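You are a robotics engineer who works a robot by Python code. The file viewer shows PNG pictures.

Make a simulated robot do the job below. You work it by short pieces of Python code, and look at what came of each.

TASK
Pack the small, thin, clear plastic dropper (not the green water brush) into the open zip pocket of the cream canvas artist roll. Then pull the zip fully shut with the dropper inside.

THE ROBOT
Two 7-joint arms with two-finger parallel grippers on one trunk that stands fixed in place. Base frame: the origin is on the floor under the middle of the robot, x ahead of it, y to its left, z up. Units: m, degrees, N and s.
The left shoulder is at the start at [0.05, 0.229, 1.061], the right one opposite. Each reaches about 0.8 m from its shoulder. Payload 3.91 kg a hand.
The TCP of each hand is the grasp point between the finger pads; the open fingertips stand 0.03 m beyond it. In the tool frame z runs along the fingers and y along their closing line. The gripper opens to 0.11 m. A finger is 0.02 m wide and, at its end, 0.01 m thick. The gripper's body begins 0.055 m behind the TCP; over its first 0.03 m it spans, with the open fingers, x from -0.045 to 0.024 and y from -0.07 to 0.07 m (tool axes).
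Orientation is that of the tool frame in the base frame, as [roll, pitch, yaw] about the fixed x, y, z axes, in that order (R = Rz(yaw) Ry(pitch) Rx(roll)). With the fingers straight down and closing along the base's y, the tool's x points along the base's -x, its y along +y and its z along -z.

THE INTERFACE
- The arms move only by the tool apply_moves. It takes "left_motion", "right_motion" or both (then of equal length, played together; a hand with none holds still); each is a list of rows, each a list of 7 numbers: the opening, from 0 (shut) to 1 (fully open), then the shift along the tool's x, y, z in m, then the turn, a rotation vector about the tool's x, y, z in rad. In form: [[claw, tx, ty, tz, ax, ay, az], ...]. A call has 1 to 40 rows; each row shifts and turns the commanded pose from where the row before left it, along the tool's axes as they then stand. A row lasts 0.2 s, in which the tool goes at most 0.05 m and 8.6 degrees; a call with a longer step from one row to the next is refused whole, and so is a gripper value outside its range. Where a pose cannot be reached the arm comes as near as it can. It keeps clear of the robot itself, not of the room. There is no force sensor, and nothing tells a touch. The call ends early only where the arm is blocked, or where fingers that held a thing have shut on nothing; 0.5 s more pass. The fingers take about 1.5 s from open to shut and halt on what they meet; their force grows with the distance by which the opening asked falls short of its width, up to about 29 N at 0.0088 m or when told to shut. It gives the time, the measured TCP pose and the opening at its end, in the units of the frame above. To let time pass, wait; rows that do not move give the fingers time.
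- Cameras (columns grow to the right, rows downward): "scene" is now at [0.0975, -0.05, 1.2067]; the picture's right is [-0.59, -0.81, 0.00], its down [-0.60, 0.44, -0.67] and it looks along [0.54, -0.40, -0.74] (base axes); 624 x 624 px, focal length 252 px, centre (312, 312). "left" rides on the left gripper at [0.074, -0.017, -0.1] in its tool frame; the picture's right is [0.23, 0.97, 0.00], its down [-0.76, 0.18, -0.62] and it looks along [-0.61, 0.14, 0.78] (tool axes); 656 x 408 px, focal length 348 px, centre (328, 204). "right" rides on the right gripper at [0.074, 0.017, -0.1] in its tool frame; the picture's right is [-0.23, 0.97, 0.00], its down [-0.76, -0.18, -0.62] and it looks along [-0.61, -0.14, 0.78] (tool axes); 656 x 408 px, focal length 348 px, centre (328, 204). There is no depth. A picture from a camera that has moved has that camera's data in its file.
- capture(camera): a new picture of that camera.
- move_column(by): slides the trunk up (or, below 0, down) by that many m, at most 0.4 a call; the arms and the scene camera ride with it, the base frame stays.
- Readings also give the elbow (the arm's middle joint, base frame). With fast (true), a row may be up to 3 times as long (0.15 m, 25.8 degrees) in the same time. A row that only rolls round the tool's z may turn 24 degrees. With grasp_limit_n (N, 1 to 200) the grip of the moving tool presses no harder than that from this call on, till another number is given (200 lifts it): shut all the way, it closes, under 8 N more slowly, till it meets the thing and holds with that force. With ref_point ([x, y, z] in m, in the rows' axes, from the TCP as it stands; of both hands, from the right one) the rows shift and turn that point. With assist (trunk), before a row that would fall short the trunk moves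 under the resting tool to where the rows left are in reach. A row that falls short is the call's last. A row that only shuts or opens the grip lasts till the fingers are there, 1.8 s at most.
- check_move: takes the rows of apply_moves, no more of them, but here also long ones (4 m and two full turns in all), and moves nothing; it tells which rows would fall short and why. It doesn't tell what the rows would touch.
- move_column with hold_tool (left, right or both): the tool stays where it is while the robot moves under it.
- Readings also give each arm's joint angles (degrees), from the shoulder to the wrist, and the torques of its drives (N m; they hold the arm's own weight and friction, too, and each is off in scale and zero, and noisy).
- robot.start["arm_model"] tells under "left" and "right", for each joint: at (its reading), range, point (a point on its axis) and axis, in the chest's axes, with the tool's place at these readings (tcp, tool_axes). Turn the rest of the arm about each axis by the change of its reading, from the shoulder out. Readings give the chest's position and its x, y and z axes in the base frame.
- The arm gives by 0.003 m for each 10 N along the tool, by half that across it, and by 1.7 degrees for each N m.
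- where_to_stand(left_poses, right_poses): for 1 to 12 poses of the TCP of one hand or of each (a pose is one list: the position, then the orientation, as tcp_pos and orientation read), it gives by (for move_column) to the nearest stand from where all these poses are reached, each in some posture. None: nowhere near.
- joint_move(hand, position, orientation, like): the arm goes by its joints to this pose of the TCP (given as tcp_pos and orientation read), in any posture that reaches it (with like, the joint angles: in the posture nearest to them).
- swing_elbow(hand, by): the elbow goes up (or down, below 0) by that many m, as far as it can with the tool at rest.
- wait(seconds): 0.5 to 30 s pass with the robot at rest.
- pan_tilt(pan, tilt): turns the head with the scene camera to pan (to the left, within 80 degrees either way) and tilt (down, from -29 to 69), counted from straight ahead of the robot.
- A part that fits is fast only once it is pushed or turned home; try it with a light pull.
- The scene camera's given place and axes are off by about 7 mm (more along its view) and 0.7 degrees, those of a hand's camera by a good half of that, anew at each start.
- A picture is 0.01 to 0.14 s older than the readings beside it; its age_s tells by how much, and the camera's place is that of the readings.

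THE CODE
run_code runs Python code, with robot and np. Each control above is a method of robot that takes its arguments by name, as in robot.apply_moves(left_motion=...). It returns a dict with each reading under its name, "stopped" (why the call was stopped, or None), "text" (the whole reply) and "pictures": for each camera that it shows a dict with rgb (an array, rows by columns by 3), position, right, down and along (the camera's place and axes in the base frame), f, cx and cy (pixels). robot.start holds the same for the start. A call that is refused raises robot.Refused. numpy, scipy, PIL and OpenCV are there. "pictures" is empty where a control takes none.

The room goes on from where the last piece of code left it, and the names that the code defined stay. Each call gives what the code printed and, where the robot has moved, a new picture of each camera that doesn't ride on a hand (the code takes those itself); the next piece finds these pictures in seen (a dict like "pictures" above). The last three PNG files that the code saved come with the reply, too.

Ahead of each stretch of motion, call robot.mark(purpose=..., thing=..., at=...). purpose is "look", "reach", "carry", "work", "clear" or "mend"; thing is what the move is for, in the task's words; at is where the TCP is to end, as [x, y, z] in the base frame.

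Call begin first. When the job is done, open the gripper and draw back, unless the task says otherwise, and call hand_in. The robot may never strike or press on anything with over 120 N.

Request:
begin()

```text
The code runs in /workdir/runs/start0.
time_s: 0.0
left_tcp_pos: [0.463, -0.0497, 1.0415]
left_orientation: [179.9, 0.0, -179.9]
left_opening: 0.1098
left_joint angles: [96.8, -1.7, -65.4, 68.5, 87.5, -115.2, 71.2]
left_joint torques: [14.58, -0.88, 6.03, 1.4, 0.08, -0.05, -0.38]
left_elbow: [0.3569, 0.2011, 1.107]
right_tcp_pos: [0.3293, -0.4368, 0.9392]
right_orientation: [180.0, -0.1, -180.0]
right_opening: 0.1101
right_joint angles: [-6.6, 82.4, 24.9, 116.9, 91.4, -109.7, 25.0]
right_joint torques: [5.38, 10.18, 6.18, 0.55, -0.05, -0.2, 0.1]
right_elbow: [0.0646, -0.5381, 1.0242]
trunk travel left (down, up): [-0.281, 0.222]
chest position: [0.0009, 0.0004, 1.0614]
chest axes: [[1.0, 0.0002, 0.0], [-0.0002, 1.0, 0.0], [0.0, 0.0, 1.0]]
head pan, tilt: [-36.3, 47.7]
at 0 s; pictures: scene
```

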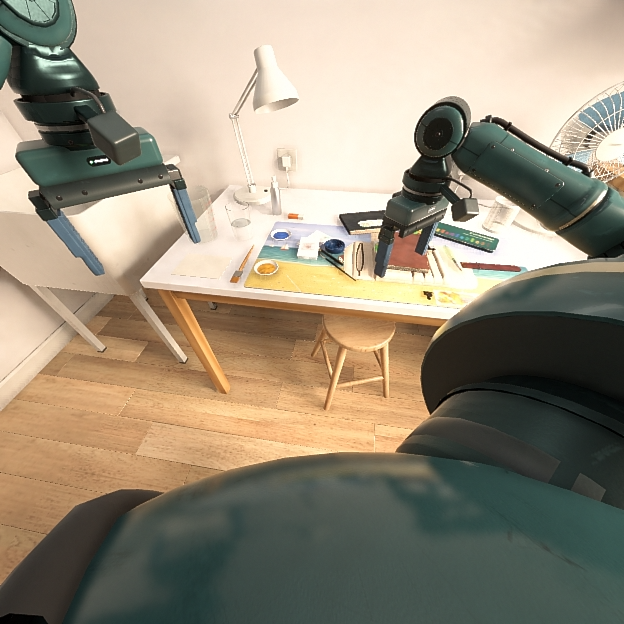

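```python
from PIL import Image
import cv2
print(robot.start.keys())
print(robot.start['text'])
print(robot.start['arm_model'])
def save(p,name,scale=1,crop=None):
    im=Image.fromarray(p['rgb'].astype(np.uint8))
    if crop: im=im.crop(crop)
    if scale!=1: im=im.resize((int(im.width*scale),int(im.height*scale)),Image.BICUBIC)
    im.save(name)
S0=robot.start['pictures']['scene']
r=robot.capture(camera='right'); R0=r['pictures']['right']; print(r['text'])
l=robot.capture(camera='left'); L0=l['pictures']['left']
save(R0,'r0.png',2); save(L0,'l0.png',2); save(S0,'s0.png',4,(230,170,560,330))
for p in (S0,R0,L0): print({k:v for k,v in p.items() if k!='rgb'})
```

```text
dict_keys(['stopped', 'text', 'time_s', 'left_tcp_pos', 'left_orientation', 'left_opening', 'left_joint angles', 'left_joint torques', 'left_elbow', 'right_tcp_pos', 'right_orientation', 'right_opening', 'right_joint angles', 'right_joint torques', 'right_elbow', 'trunk travel left (down, up)', 'chest position', 'chest axes', 'head pan, tilt', 'pictures', 'arm_model'])
time_s: 0.0
left_tcp_pos: [0.463, -0.0497, 1.0415]
left_orientation: [179.9, 0.0, -179.9]
left_opening: 0.1098
left_joint angles: [96.8, -1.7, -65.4, 68.5, 87.5, -115.2, 71.2]
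left_joint torques: [14.58, -0.88, 6.03, 1.4, 0.08, -0.05, -0.38]
left_elbow: [0.3569, 0.2011, 1.107]
right_tcp_pos: [0.3293, -0.4368, 0.9392]
right_orientation: [180.0, -0.1, -180.0]
right_opening: 0.1101
right_joint angles: [-6.6, 82.4, 24.9, 116.9, 91.4, -109.7, 25.0]
right_joint torques: [5.38, 10.18, 6.18, 0.55, -0.05, -0.2, 0.1]
right_elbow: [0.0646, -0.5381, 1.0242]
trunk travel left (down, up): [-0.281, 0.222]
chest position: [0.0009, 0.0004, 1.0614]
chest axes: [[1.0, 0.0002, 0.0], [-0.0002, 1.0, 0.0], [0.0, 0.0, 1.0]]
head pan, tilt: [-36.3, 47.7]
{'left': {'at': [96.79, -1.68, -65.4, 68.49, 87.47, -115.17, 71.18], 'range': [[-66.0, 170.0], [-23.0, 147.0], [-147.0, 147.0], [2.0, 144.0], [-164.0, 164.0], [-115.0, 115.0], [-172.0, 172.0]], 'point': [[0.05, 0.1646, 0.0], [0.05, 0.229, 0.0], [0.1423, 0.2263, 0.011], [0.3562, 0.2017, 0.0449], [0.4034, 0.1257, 0.0849], [0.4633, -0.049, 0.1715], [0.4632, -0.049, 0.1165]], 'axis': [[0.0, -1.0, 0.0], [-0.1183, 0.0, 0.993], [-0.9926, 0.0293, -0.1183], [0.0955, -0.4161, -0.9043], [-0.2936, 0.8563, -0.4249], [-0.946, -0.3241, 0.0004], [0.0005, -0.0002, 1.0]], 'slides': [False, False, False, False, False, False, False], 'tcp': [0.4632, -0.049, -0.0185], 'tool_axes': [[-1.0, -0.0016, 0.0005], [-0.0016, 1.0, 0.0002], [-0.0005, 0.0002, -1.0]]}, 'right': {'at': [-6.64, 82.39, 24.95, 116.87, 91.37, -109.67, 25.03], 'range': [[-66.0, 170.0], [-23.0, 147.0], [-147.0, 147.0], [2.0, 144.0], [-164.0, 164.0], [-115.0, 115.0], [-172.0, 172.0]], 'point': [[0.05, -0.1646, 0.0], [0.05, -0.229, 0.0], [0.0486, -0.3212, -0.0122], [0.0642, -0.5374, -0.0346], [0.1545, -0.5173, -0.0018], [0.3286, -0.4361, 0.0668], [0.3286, -0.4361, 0.0118]], 'axis': [[0.0, -1.0, 0.0], [-0.9933, 0.0, 0.1156], [-0.0153, -0.9912, -0.1316], [-0.3151, -0.1201, 0.9414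], [0.8534, 0.3982, 0.3364], [0.4227, -0.9063, 0.0005], [0.0001, -0.0005, -1.0]], 'slides': [False, False, False, False, False, False, False], 'tcp': [0.3286, -0.4362, -0.1232], 'tool_axes': [[-1.0, 0.0005, -0.0001], [0.0005, 1.0, -0.0005], [0.0001, -0.0005, -1.0]]}}
taken
{'position': array([ 0.0975, -0.05  ,  1.2067]), 'right': array([-0.5916, -0.8062,  0.    ]), 'down': array([-0.5967,  0.4378, -0.6725]), 'along': array([ 0.5422, -0.3979, -0.7401]), 'f': 252.1, 'cx': 312.0, 'cy': 312.0, 'age_s': 0.074}
{'position': array([ 0.2547, -0.4187,  1.0386]), 'right': array([ 2.289e-01,  9.735e-01, -4.000e-04]), 'down': array([ 0.7612, -0.1787,  0.6235]), 'along': array([ 0.6068, -0.143 , -0.7818]), 'f': 347.7, 'cx': 328.0, 'cy': 204.0, 'age_s': 0.063}
{'position': array([ 0.3884, -0.0646,  1.1424]), 'right': array([-2.291e-01,  9.734e-01, -1.000e-04]), 'down': array([0.7618, 0.1794, 0.6225]), 'along': array([ 0.606 ,  0.1425, -0.7826]), 'f': 347.7, 'cx': 328.0, 'cy': 204.0, 'age_s': 0.086}
at 0 s; pictures: r0.png, l0.png, s0.png
```

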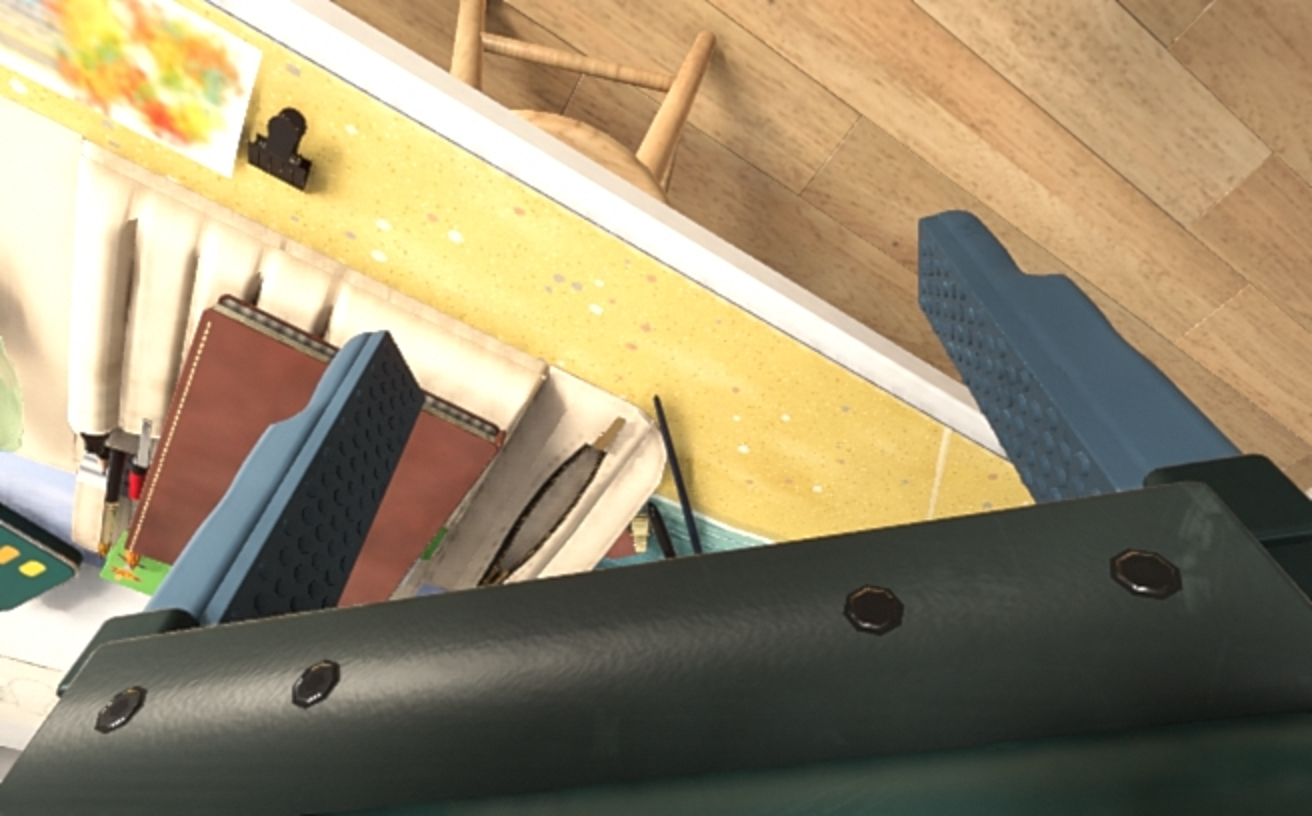

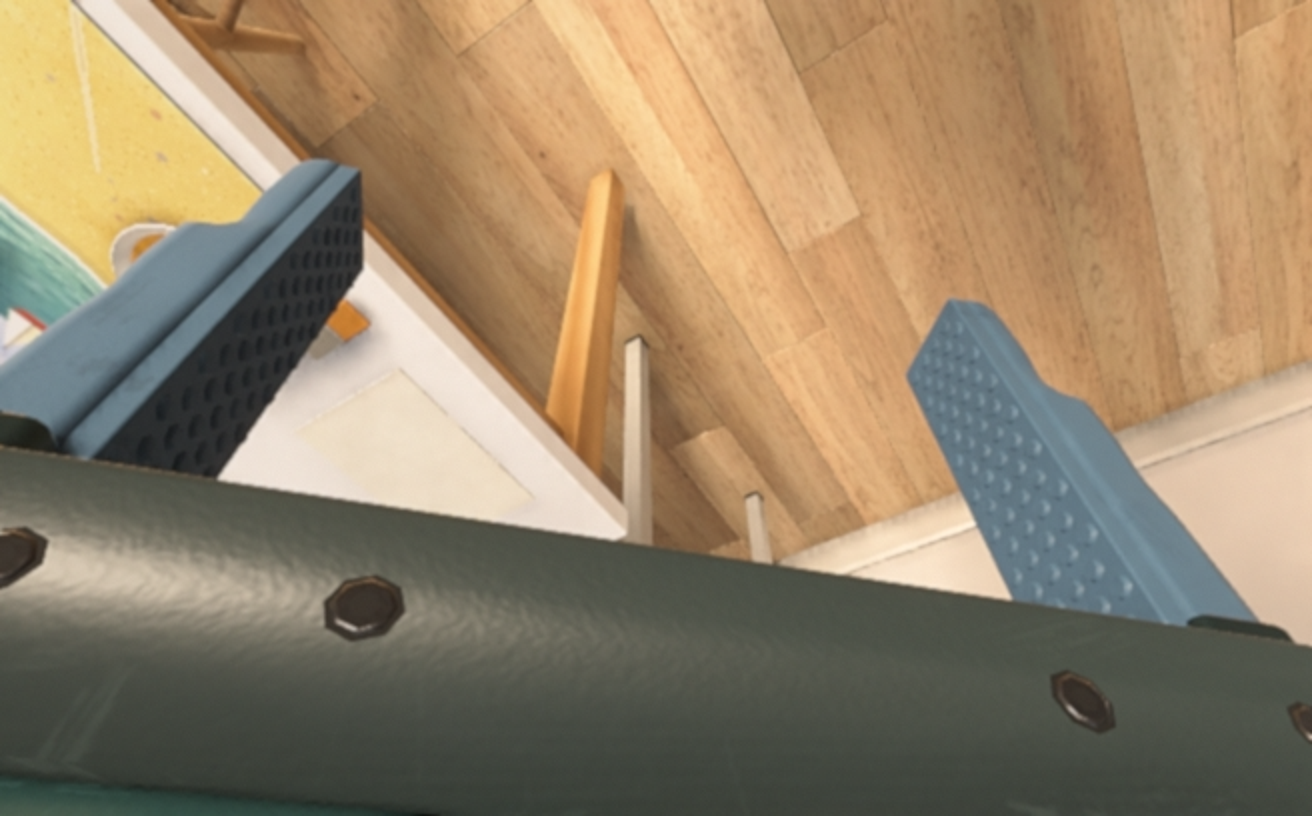

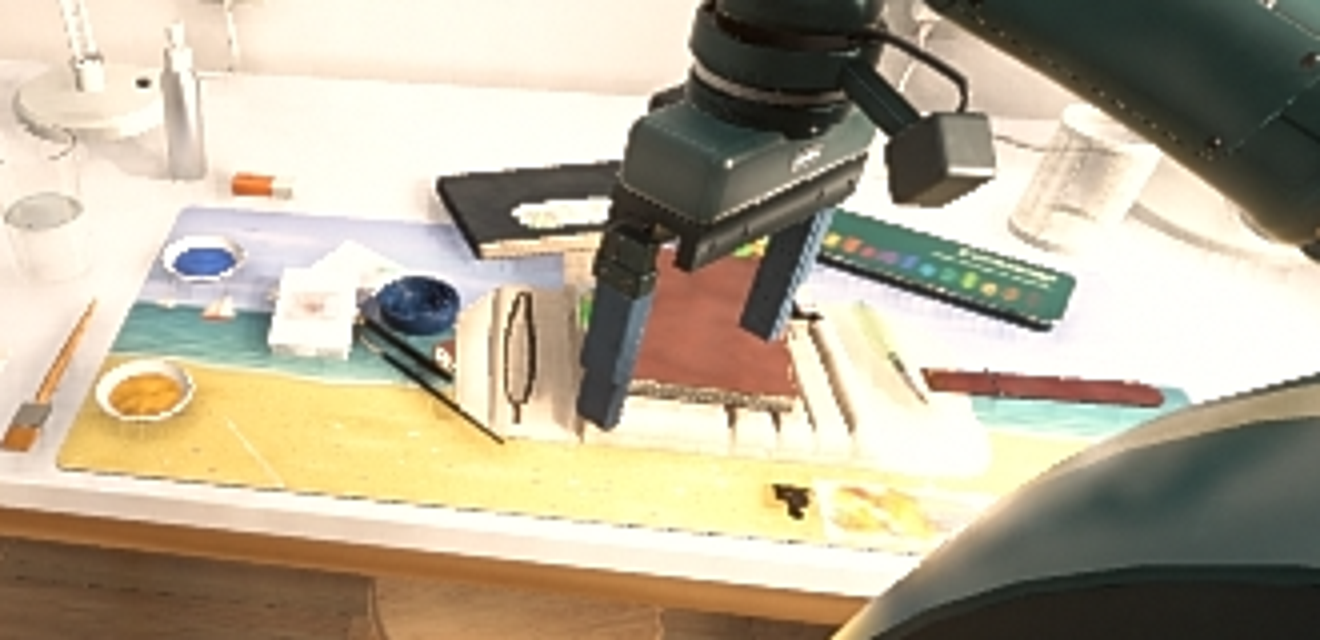

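```python
def ray(p,u,v):
    d=p['along']+p['right']*(u-p['cx'])/p['f']+p['down']*(v-p['cy'])/p['f']
    return np.array(p['position']),d/np.linalg.norm(d)
def onz(p,u,v,z):
    o,d=ray(p,u,v); return o+d*(z-o[2])/d[2]
def proj(p,X):
    d=np.array(X)-p['position']; 
    return np.stack([p['cx']+p['f']*(d@p['right'])/(d@p['along']),p['cy']+p['f']*(d@p['down'])/(d@p['along'])],-1)
def tri(obs):
    A=np.zeros((3,3));b=np.zeros(3)
    for p,u,v in obs:
        o,d=ray(p,u,v);M=np.eye(3)-np.outer(d,d);A+=M;b+=M@o
    X=np.linalg.solve(A,b)
    return X,[np.round(proj(p,X)-[u,v],1) for p,u,v in obs]
from PIL import ImageDraw
def zoom(p,name,crop,s=6,step=10,gain=None):
    a=p['rgb'].astype(np.uint8)
    im=Image.fromarray(a).crop(crop)
    if gain:
        b=np.asarray(im).astype(float); lo=np.percentile(b,0.5,axis=(0,1));hi=np.percentile(b,99.7,axis=(0,1))
        im=Image.fromarray(np.clip((b-lo)/(hi-lo)*255,0,255).astype(np.uint8))
    im=im.resize((im.width*s,im.height*s),Image.BICUBIC)
    d=ImageDraw.Draw(im)
    for u in range(-(-crop[0]//step)*step,crop[2],step):
        x=(u-crop[0])*s; d.line([(x,0),(x,8)],fill=(255,0,0)); d.text((x+2,8),str(u),fill=(255,0,0))
        for v in range(-(-crop[1]//step)*step,crop[3],step):
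            y=(v-crop[1])*s; d.point([(x,y),(x+1,y),(x-1,y),(x,y+1),(x,y-1)],fill=(255,0,0))
    for v in range(-(-crop[1]//step)*step,crop[3],step):
        y=(v-crop[1])*s; d.line([(0,y),(8,y)],fill=(255,0,0)); d.text((10,y-5),str(v),fill=(255,0,0))
    im.save(name)
zoom(R0,'a.png',(200,160,520,310),4,20)
zoom(L0,'b.png',(0,0,160,140),7)
zoom(S0,'c.png',(240,220,400,310),8)
```

```text
at 0 s; pictures: a.png, b.png, c.png
```

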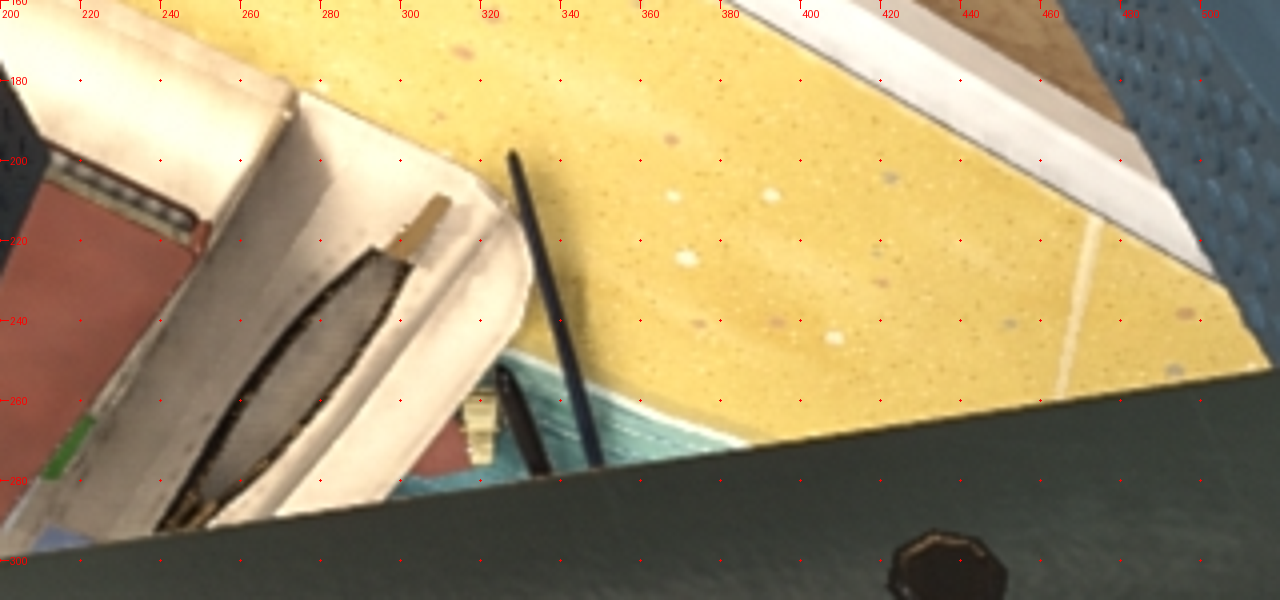

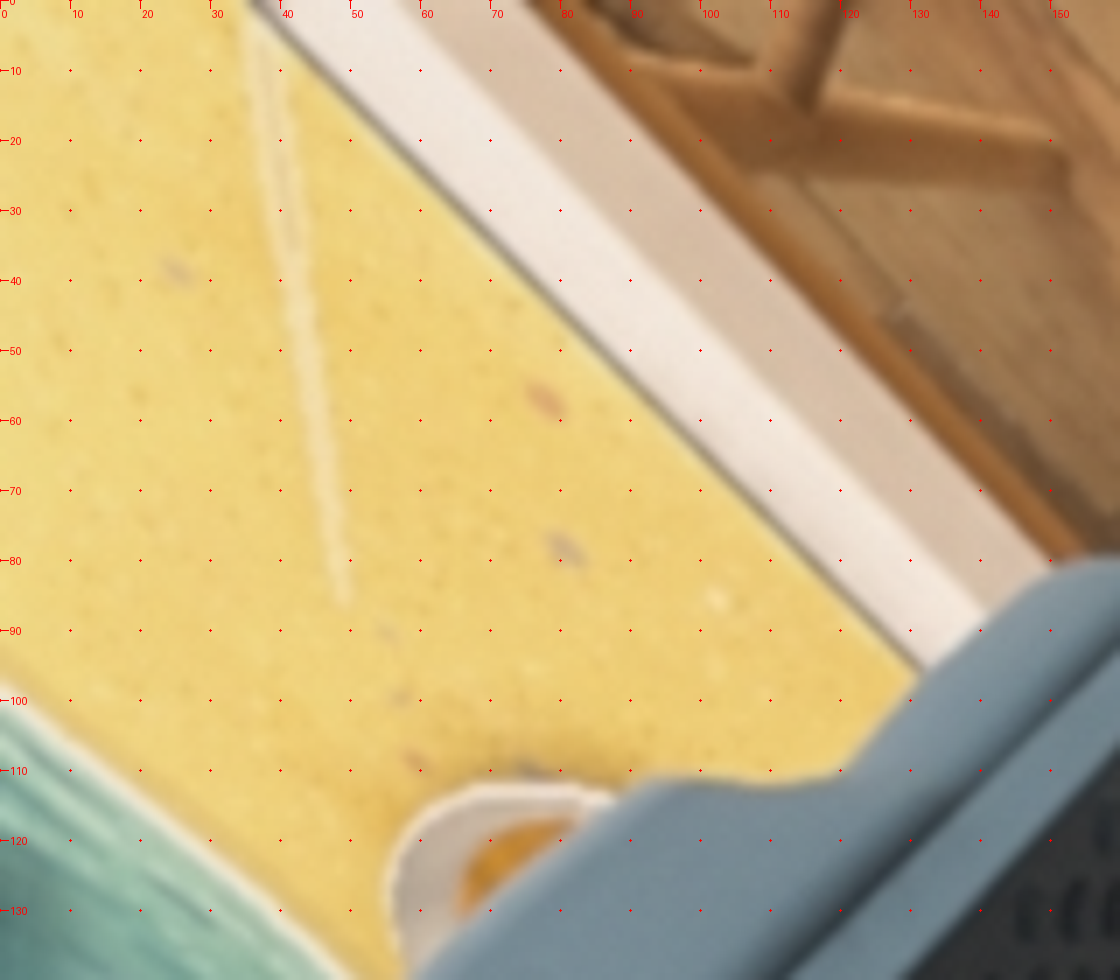

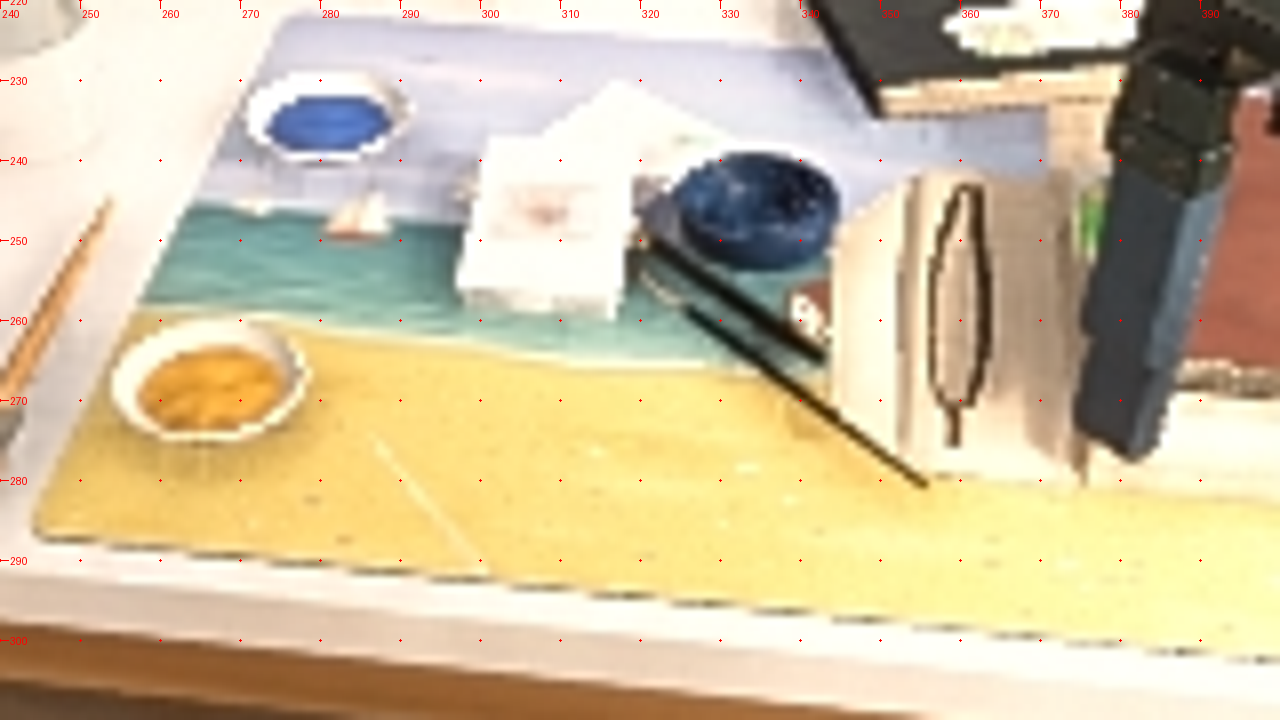

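```python
print('tip',tri([(L0,49,86.5),(S0,286.3,273.8)]))
print('spot grey',tri([(L0,25,38.7),(R0,452.3,240.8)]))
print('spot red',tri([(L0,78,57),(R0,496.3,238.3)]))
print('spot grey2',tri([(L0,80.5,78.6),(R0,493.5,252.3)]))
print('spot red S',tri([(L0,78,57),(R0,496.3,238.3),(S0,283,287.4)]))
print('brush end',tri([(R0,328,198),(S0,355.6,280.6)]))
print('white spot',tri([(R0,408.5,244.3),(S0,314.4,276.3)]))
print('zip near end',tri([(R0,311,210),(S0,359,275.8)]))
print('opening near end',tri([(R0,298,224),(S0,359,270.8)]))
print('far end',tri([(R0,241,293),(S0,361,243)]))
def ortho(p,z,x0,x1,y0,y1,res=0.0005):
    xs=np.arange(x1,x0,-res); ys=np.arange(y1,y0,-res)
    Y,X=np.meshgrid(ys,xs)
    P=np.stack([X,Y,np.full_like(X,z)],-1)
    uv=proj(p,P).astype(np.float32)
    im=cv2.remap(p['rgb'].astype(np.uint8),uv[...,0]-0.5,uv[...,1]-0.5,cv2.INTER_CUBIC)
    return im
def grid(im,x0,x1,y0,y1,res,step=0.05):
    im=Image.fromarray(im);d=ImageDraw.Draw(im)
    for x in np.arange(np.ceil(x0/step)*step,x1,step):
        d.text((0,(x1-x)/res-5),'%.3f'%x,fill=(255,0,0))
        for y in np.arange(np.ceil(y0/step)*step,y1,step):
            a,b=(y1-y)/res,(x1-x)/res
            d.line([(a-3,b),(a+3,b)],fill=(255,0,0));d.line([(a,b-3),(a,b+3)],fill=(255,0,0))
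    for y in np.arange(np.ceil(y0/step)*step,y1,step):
        d.text(((y1-y)/res-10,0),'%.3f'%y,fill=(255,0,0))
    return im
def osave(p,name,z,x0,x1,y0,y1,res=0.0005,step=0.05):
    grid(ortho(p,z,x0,x1,y0,y1,res),x0,x1,y0,y1,res,step).save(name)
```

```text
tip (array([ 0.59159348, -0.32734188,  0.75704466]), [array([ 7.6, -1.2]), array([ 1.3, -2.2])])
spot grey (array([ 0.54744344, -0.34602531,  0.76240184]), [array([-2.1,  2.2]), array([ 0.8, -2.6])])
spot red (array([ 0.55534377, -0.29834013,  0.76107053]), [array([-2.2,  2.6]), array([ 1. , -3.1])])
spot grey2 (array([ 0.57859857, -0.3000892 ,  0.76088711]), [array([-1.9,  2.1]), array([ 0.8, -2.5])])
spot red S (array([ 0.55757804, -0.29503357,  0.75266659]), [array([5.9, 3.1]), array([ 1.1, -7.4]), array([ 1.5, -3.6])])
brush end (array([ 0.46776139, -0.47030264,  0.74398197]), [array([-1.3, -5.6]), array([-1.1, -1.9])])
white spot (array([ 0.5573306 , -0.39268602,  0.74062048]), [array([-0.7, -6.7]), array([-0.9, -2.6])])
zip near end (array([ 0.47673582, -0.49119006,  0.74621624]), [array([-1.3, -6.3]), array([-1.1, -2.1])])
opening near end (array([ 0.49706005, -0.51175035,  0.74157985]), [array([-1. , -5.9]), array([-1. , -2.1])])
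far end (array([ 0.59949882, -0.62012101,  0.74242103]), [array([ 0.3, -4.7]), array([-0.3, -1.9])])
at 0 s; pictures: none, as the robot has not moved
```

```python
osave(S0,'a.png',0.753,0.2,0.85,-0.95,-0.15,0.0007)
osave(R0,'b.png',0.755,0.35,0.7,-0.75,-0.2,0.0005)
osave(L0,'c.png',0.755,0.35,0.7,-0.75,-0.2,0.0005)
```

```text
at 0 s; pictures: a.png, b.png, c.png
```

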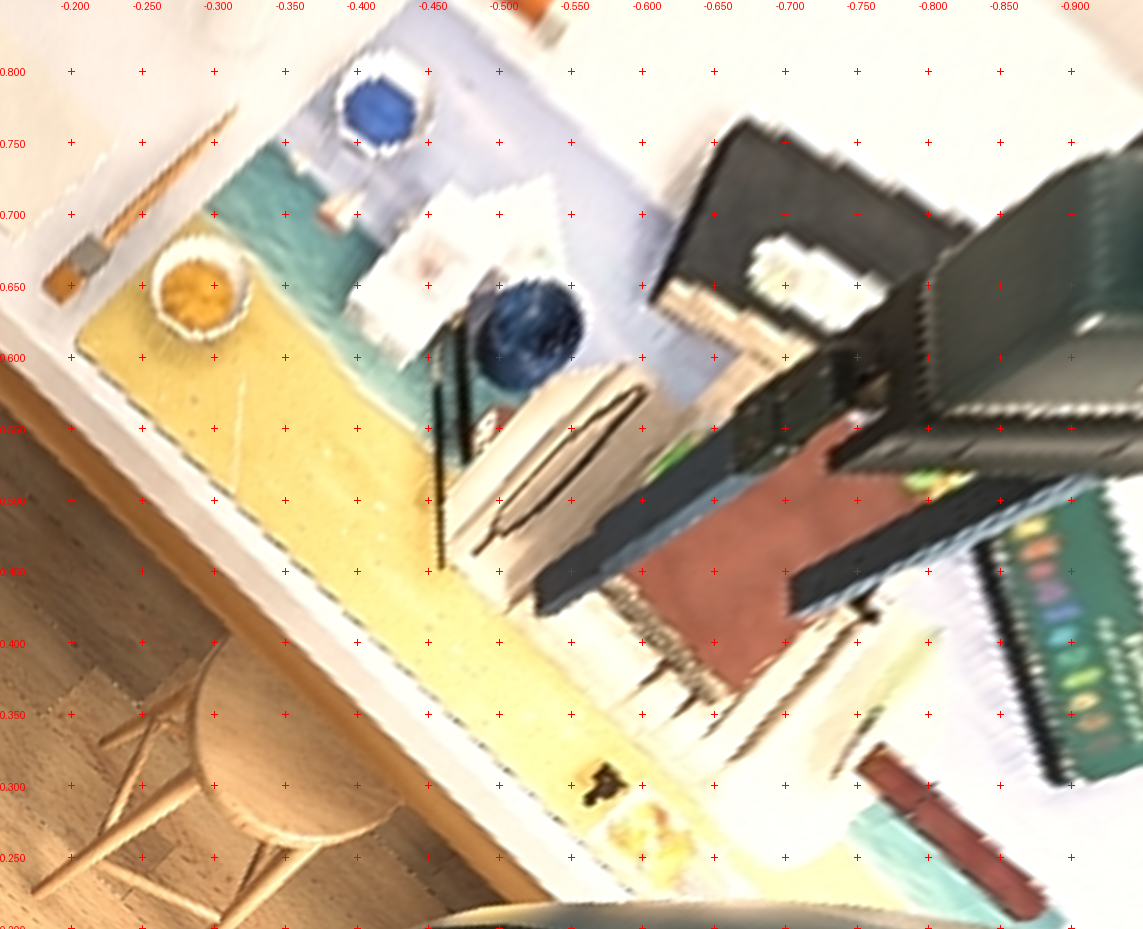

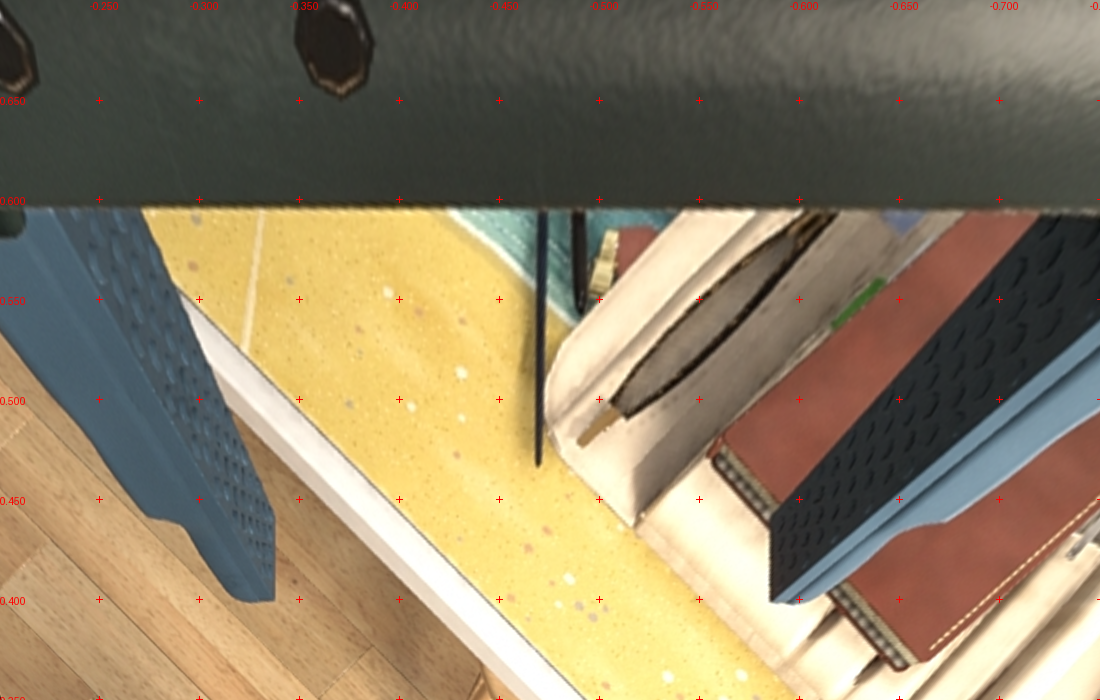

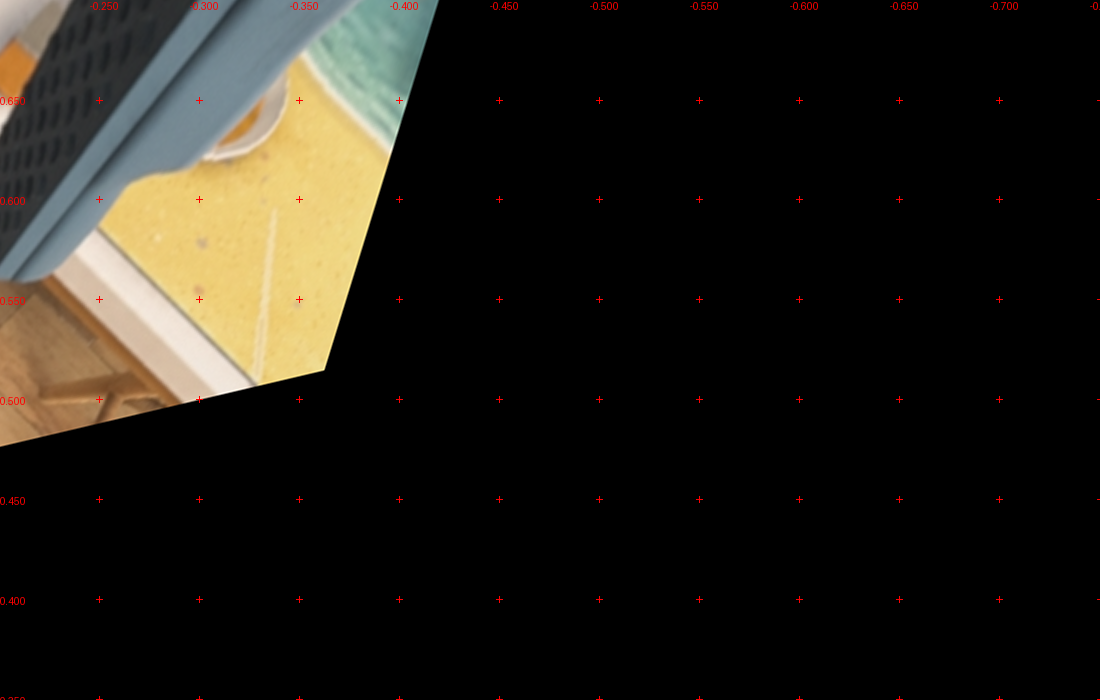

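```python
from scipy.spatial.transform import Rotation as Rot, Slerp
def Rof(o): return Rot.from_euler('xyz',o,degrees=True).as_matrix()
st=robot.start
Rr=Rof(st['right_orientation']); Pr=np.array(st['right_tcp_pos'])
print('cam in tool',Rr.T@(R0['position']-Pr), Rr.T@R0['right'],Rr.T@R0['down'],Rr.T@R0['along'])
for y in (-0.055,0.055):
    for x in (-0.01,-0.007,0.007,0.01):
        print(x,y,proj(R0,Pr+Rr@[x,y,0.03]))
zoom(R0,'a.png',(100,150,240,290),7)
zoom(R0,'b.png',(440,90,580,230),7)
print(r.keys())
```

```text
cam in tool [ 0.07477337  0.0181     -0.09926965] [-2.28900349e-01  9.73500000e-01  4.93727811e-07] [-0.76011063 -0.1787     -0.62482759] [-0.60816357 -0.143       0.78073974]
-0.01 -0.055 [217.54941445 197.01948539]
-0.007 -0.055 [214.81662484 192.01915584]
0.007 -0.055 [201.19955918 167.10329132]
0.01 -0.055 [198.08152662 161.39806239]
-0.01 0.055 [458.68244448 149.84359518]
-0.007 0.055 [458.6801261  143.71019224]
0.007 0.055 [458.66848976 112.92552273]
0.01 0.055 [458.66580535 105.82376525]
dict_keys(['stopped', 'text', 'taken', 'pictures'])
at 0 s; pictures: a.png, b.png
```

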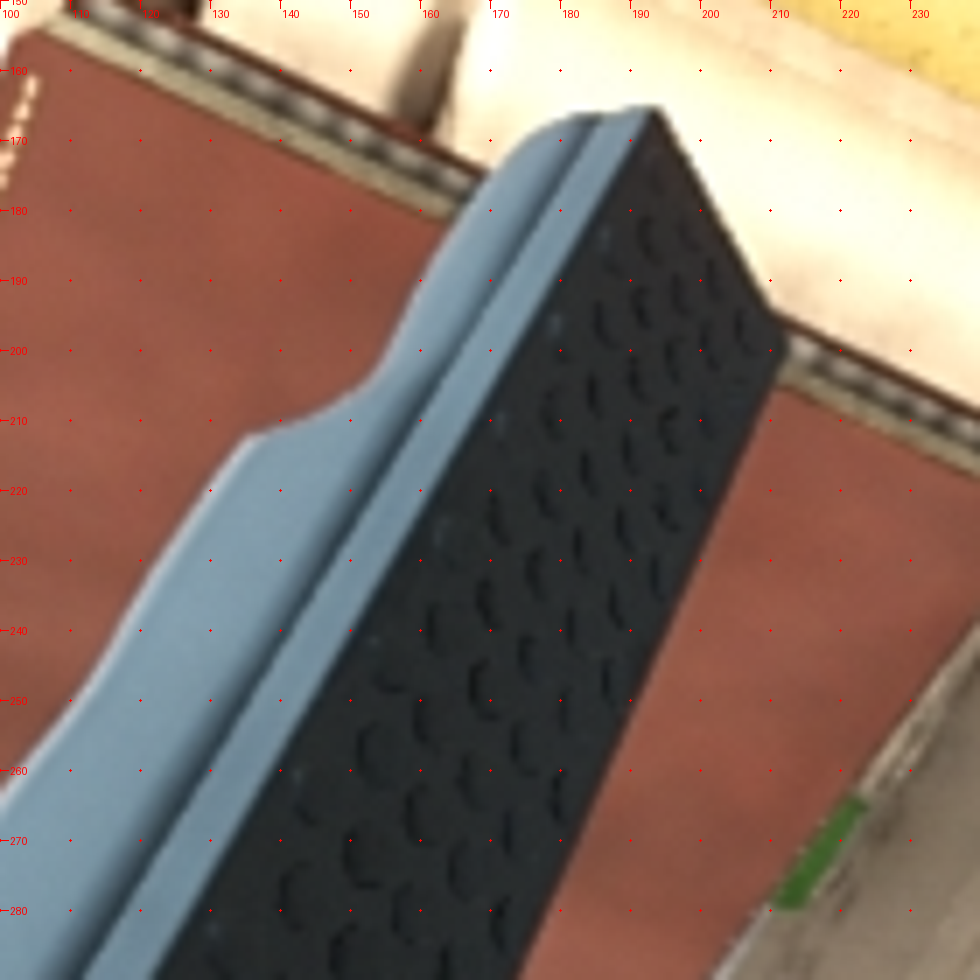

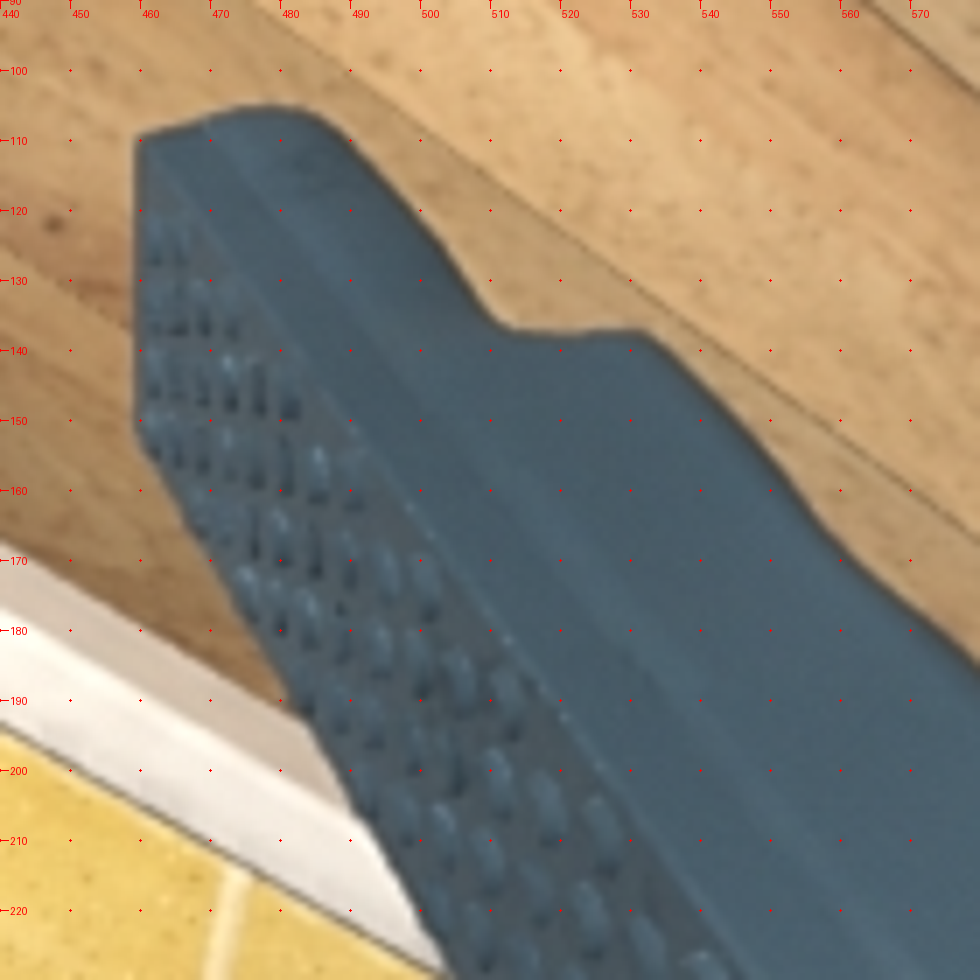

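```python
def Rdown(yaw,pitch=0.,roll=0.):
    # fingers down; yaw = heading of the tool's -x; pitch about tool y; roll about tool x
    return Rot.from_euler('z',yaw,degrees=True).as_matrix()@np.diag([-1.,1,-1])@Rot.from_euler('yx',[pitch,roll],degrees=True).as_matrix()
cmd={'p':np.array([0.329,-0.4365,0.9387]),'R':Rdown(0),'g':1.0}
def plan(wps,start=None,vmax=0.03,wmax=7.0,ease=True):
    # wps: list of (p,R,g); one flowing path through all of them
    s=start or cmd
    P=[s['p']]+[np.array(w[0],float) for w in wps]; Rs=[s['R']]+[w[1] for w in wps]; G=[s['g']]+[w[2] for w in wps]
    seg=[max(np.linalg.norm(P[i+1]-P[i])/vmax,np.degrees(Rot.from_matrix(Rs[i].T@Rs[i+1]).magnitude())/wmax,1e-6) for i in range(len(wps))]
    T=np.r_[0,np.cumsum(seg)]
    n=int(np.ceil(T[-1]-1e-9))
    w=np.ones(max(n,1))
    if ease and n>=2: w=np.r_[0.5,np.ones(n-1),0.5]
    ts=np.clip(np.cumsum(w)/w.sum()*T[-1],0,T[-1])
    sl=Slerp(T,Rot.from_matrix(np.array(Rs)))
    rows=[];p0,R0_=P[0],Rs[0]
    for t in ts:
        p=np.array([np.interp(t,T,[q[k] for q in P]) for k in range(3)]);R=sl(t).as_matrix();g=float(np.interp(t,T,G))
        rows.append([g]+[float(x) for x in R0_.T@(p-p0)]+[float(x) for x in Rot.from_matrix(R0_.T@R).as_rotvec()])
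        p0,R0_=p,R
    return rows,{'p':P[-1],'R':Rs[-1],'g':G[-1]}
last=robot.start
def show(res):
    print('t',res['time_s'],'stopped',res['stopped'],'pos',res['right_tcp_pos'],'ori',res['right_orientation'],'open',res['right_opening'])
    print('  cmd',np.round(cmd['p'],4),np.round(Rot.from_matrix(cmd['R']).as_euler('xyz',degrees=True),1),'q',res['right_joint angles'],'tau',res['right_joint torques'],'chest',res['chest position'])
def go(wps,vmax=0.03,wmax=7.0,ease=True,**kw):
    global last
    rows,end=plan(wps,vmax=vmax,wmax=wmax,ease=ease)
    res=robot.apply_moves(right_motion=rows,**kw)
    cmd.update(end); last=res; show(res)
    if res['stopped']: print(res['text'])
    return res
shots={}
def shot(name):
    p=robot.capture(camera='right')['pictures']['right']
    p['tcp']=np.array(last['right_tcp_pos']);p['ori']=np.array(last['right_orientation']);p['open']=last['right_opening'];p['cp']=cmd['p'].copy();p['cR']=cmd['R'].copy();p['q']=last['right_joint angles']
    shots[name]=p; return p
shot('r0')
w=[([0.465,-0.395,0.88],Rdown(-4),0.27)]
rows,_=plan(w+[([0.54,-0.33,0.83],Rdown(-5.5),0.27),([0.54,-0.33,0.785],Rdown(-5.5),0.27),([0.54,-0.33,0.85],Rdown(-5.5),0.27),([0.54,-0.56,0.85],Rdown(-47),0.27),([0.54,-0.56,0.80],Rdown(-47),0.27),([0.60,-0.62,0.80],Rdown(-47),0.27)],vmax=0.045)
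print(robot.check_move(right_motion=rows)['text'])
robot.mark(purpose='reach',thing='clear plastic dropper',at=[0.54,-0.33,0.786])
go(w)
R1=shot('r1'); save(R1,'r1.png',2)
```

```text
right hand would fall short: row 16, 17, 18, 19 (row 16: joint 1, 5 at its end (1 is at the shoulder); short by 0.032 m and 3.0 degrees; no clear posture reaches the last pose from here; with assist the robot looks for a place from which the rows are in reach)
t 1.9 stopped None pos [0.4654, -0.3948, 0.8804] ori [179.9, 0.1, 175.9] open 0.0304
  cmd [ 0.465 -0.395  0.88 ] [180.   0. 176.] q [-45.9, 125.3, 28.2, 93.5, 114.4, -67.1, 24.6] tau [11.4, 4.66, 5.59, -1.67, -0.1, -0.11, 0.13] chest [0.0008, 0.0004, 1.0614]
at 2 s; pictures: scene, r1.png
```

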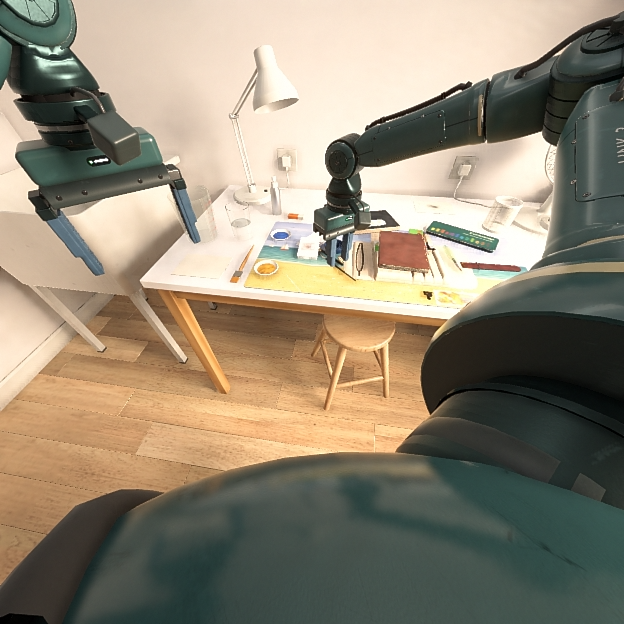

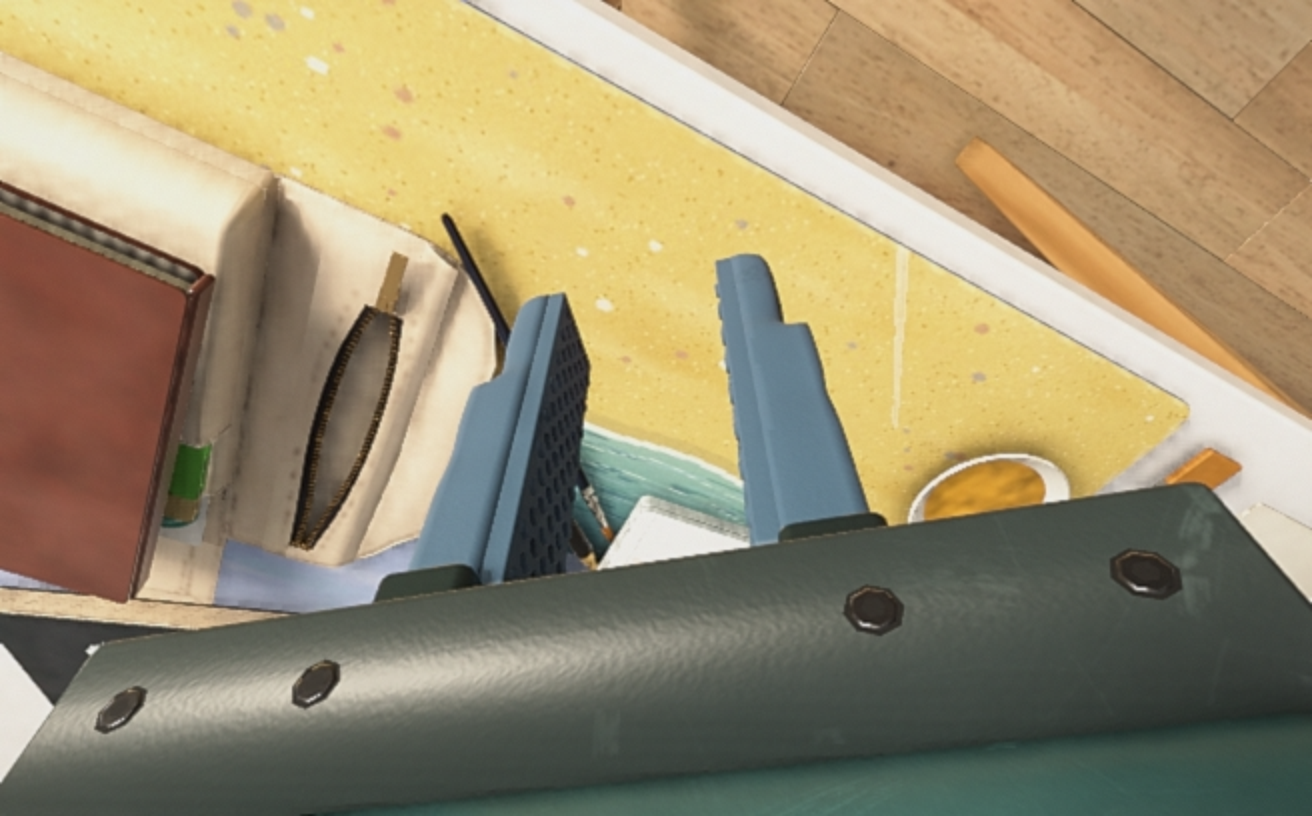

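```python
S1=seen['scene']
zoom(R1,'a.png',(120,100,250,200),9)
zoom(R1,'b.png',(110,190,240,300),9)
zoom(R1,'c.png',(400,100,520,230),8,gain=True)
def eul(R): return [float(x) for x in Rot.from_matrix(R).as_euler('xyz',degrees=True)]
for p,y in [([0.54,-0.33,0.785],-5.5),([0.54,-0.56,0.80],-47),([0.60,-0.62,0.79],-47),([0.61,-0.63,0.79],-47),([0.63,-0.65,0.79],-47),([0.48,-0.49,0.79],-47)]:
    print(p,y,robot.where_to_stand(right_poses=[p+eul(Rdown(y))])['text'])
```

```text
[0.54, -0.33, 0.785] -5.5 by: -0.1
[0.54, -0.56, 0.8] -47 by: None
[0.6, -0.62, 0.79] -47 by: None
[0.61, -0.63, 0.79] -47 by: None
[0.63, -0.65, 0.79] -47 by: None
[0.48, -0.49, 0.79] -47 by: -0.1
at 2 s; pictures: scene, a.png, b.png, c.png
```

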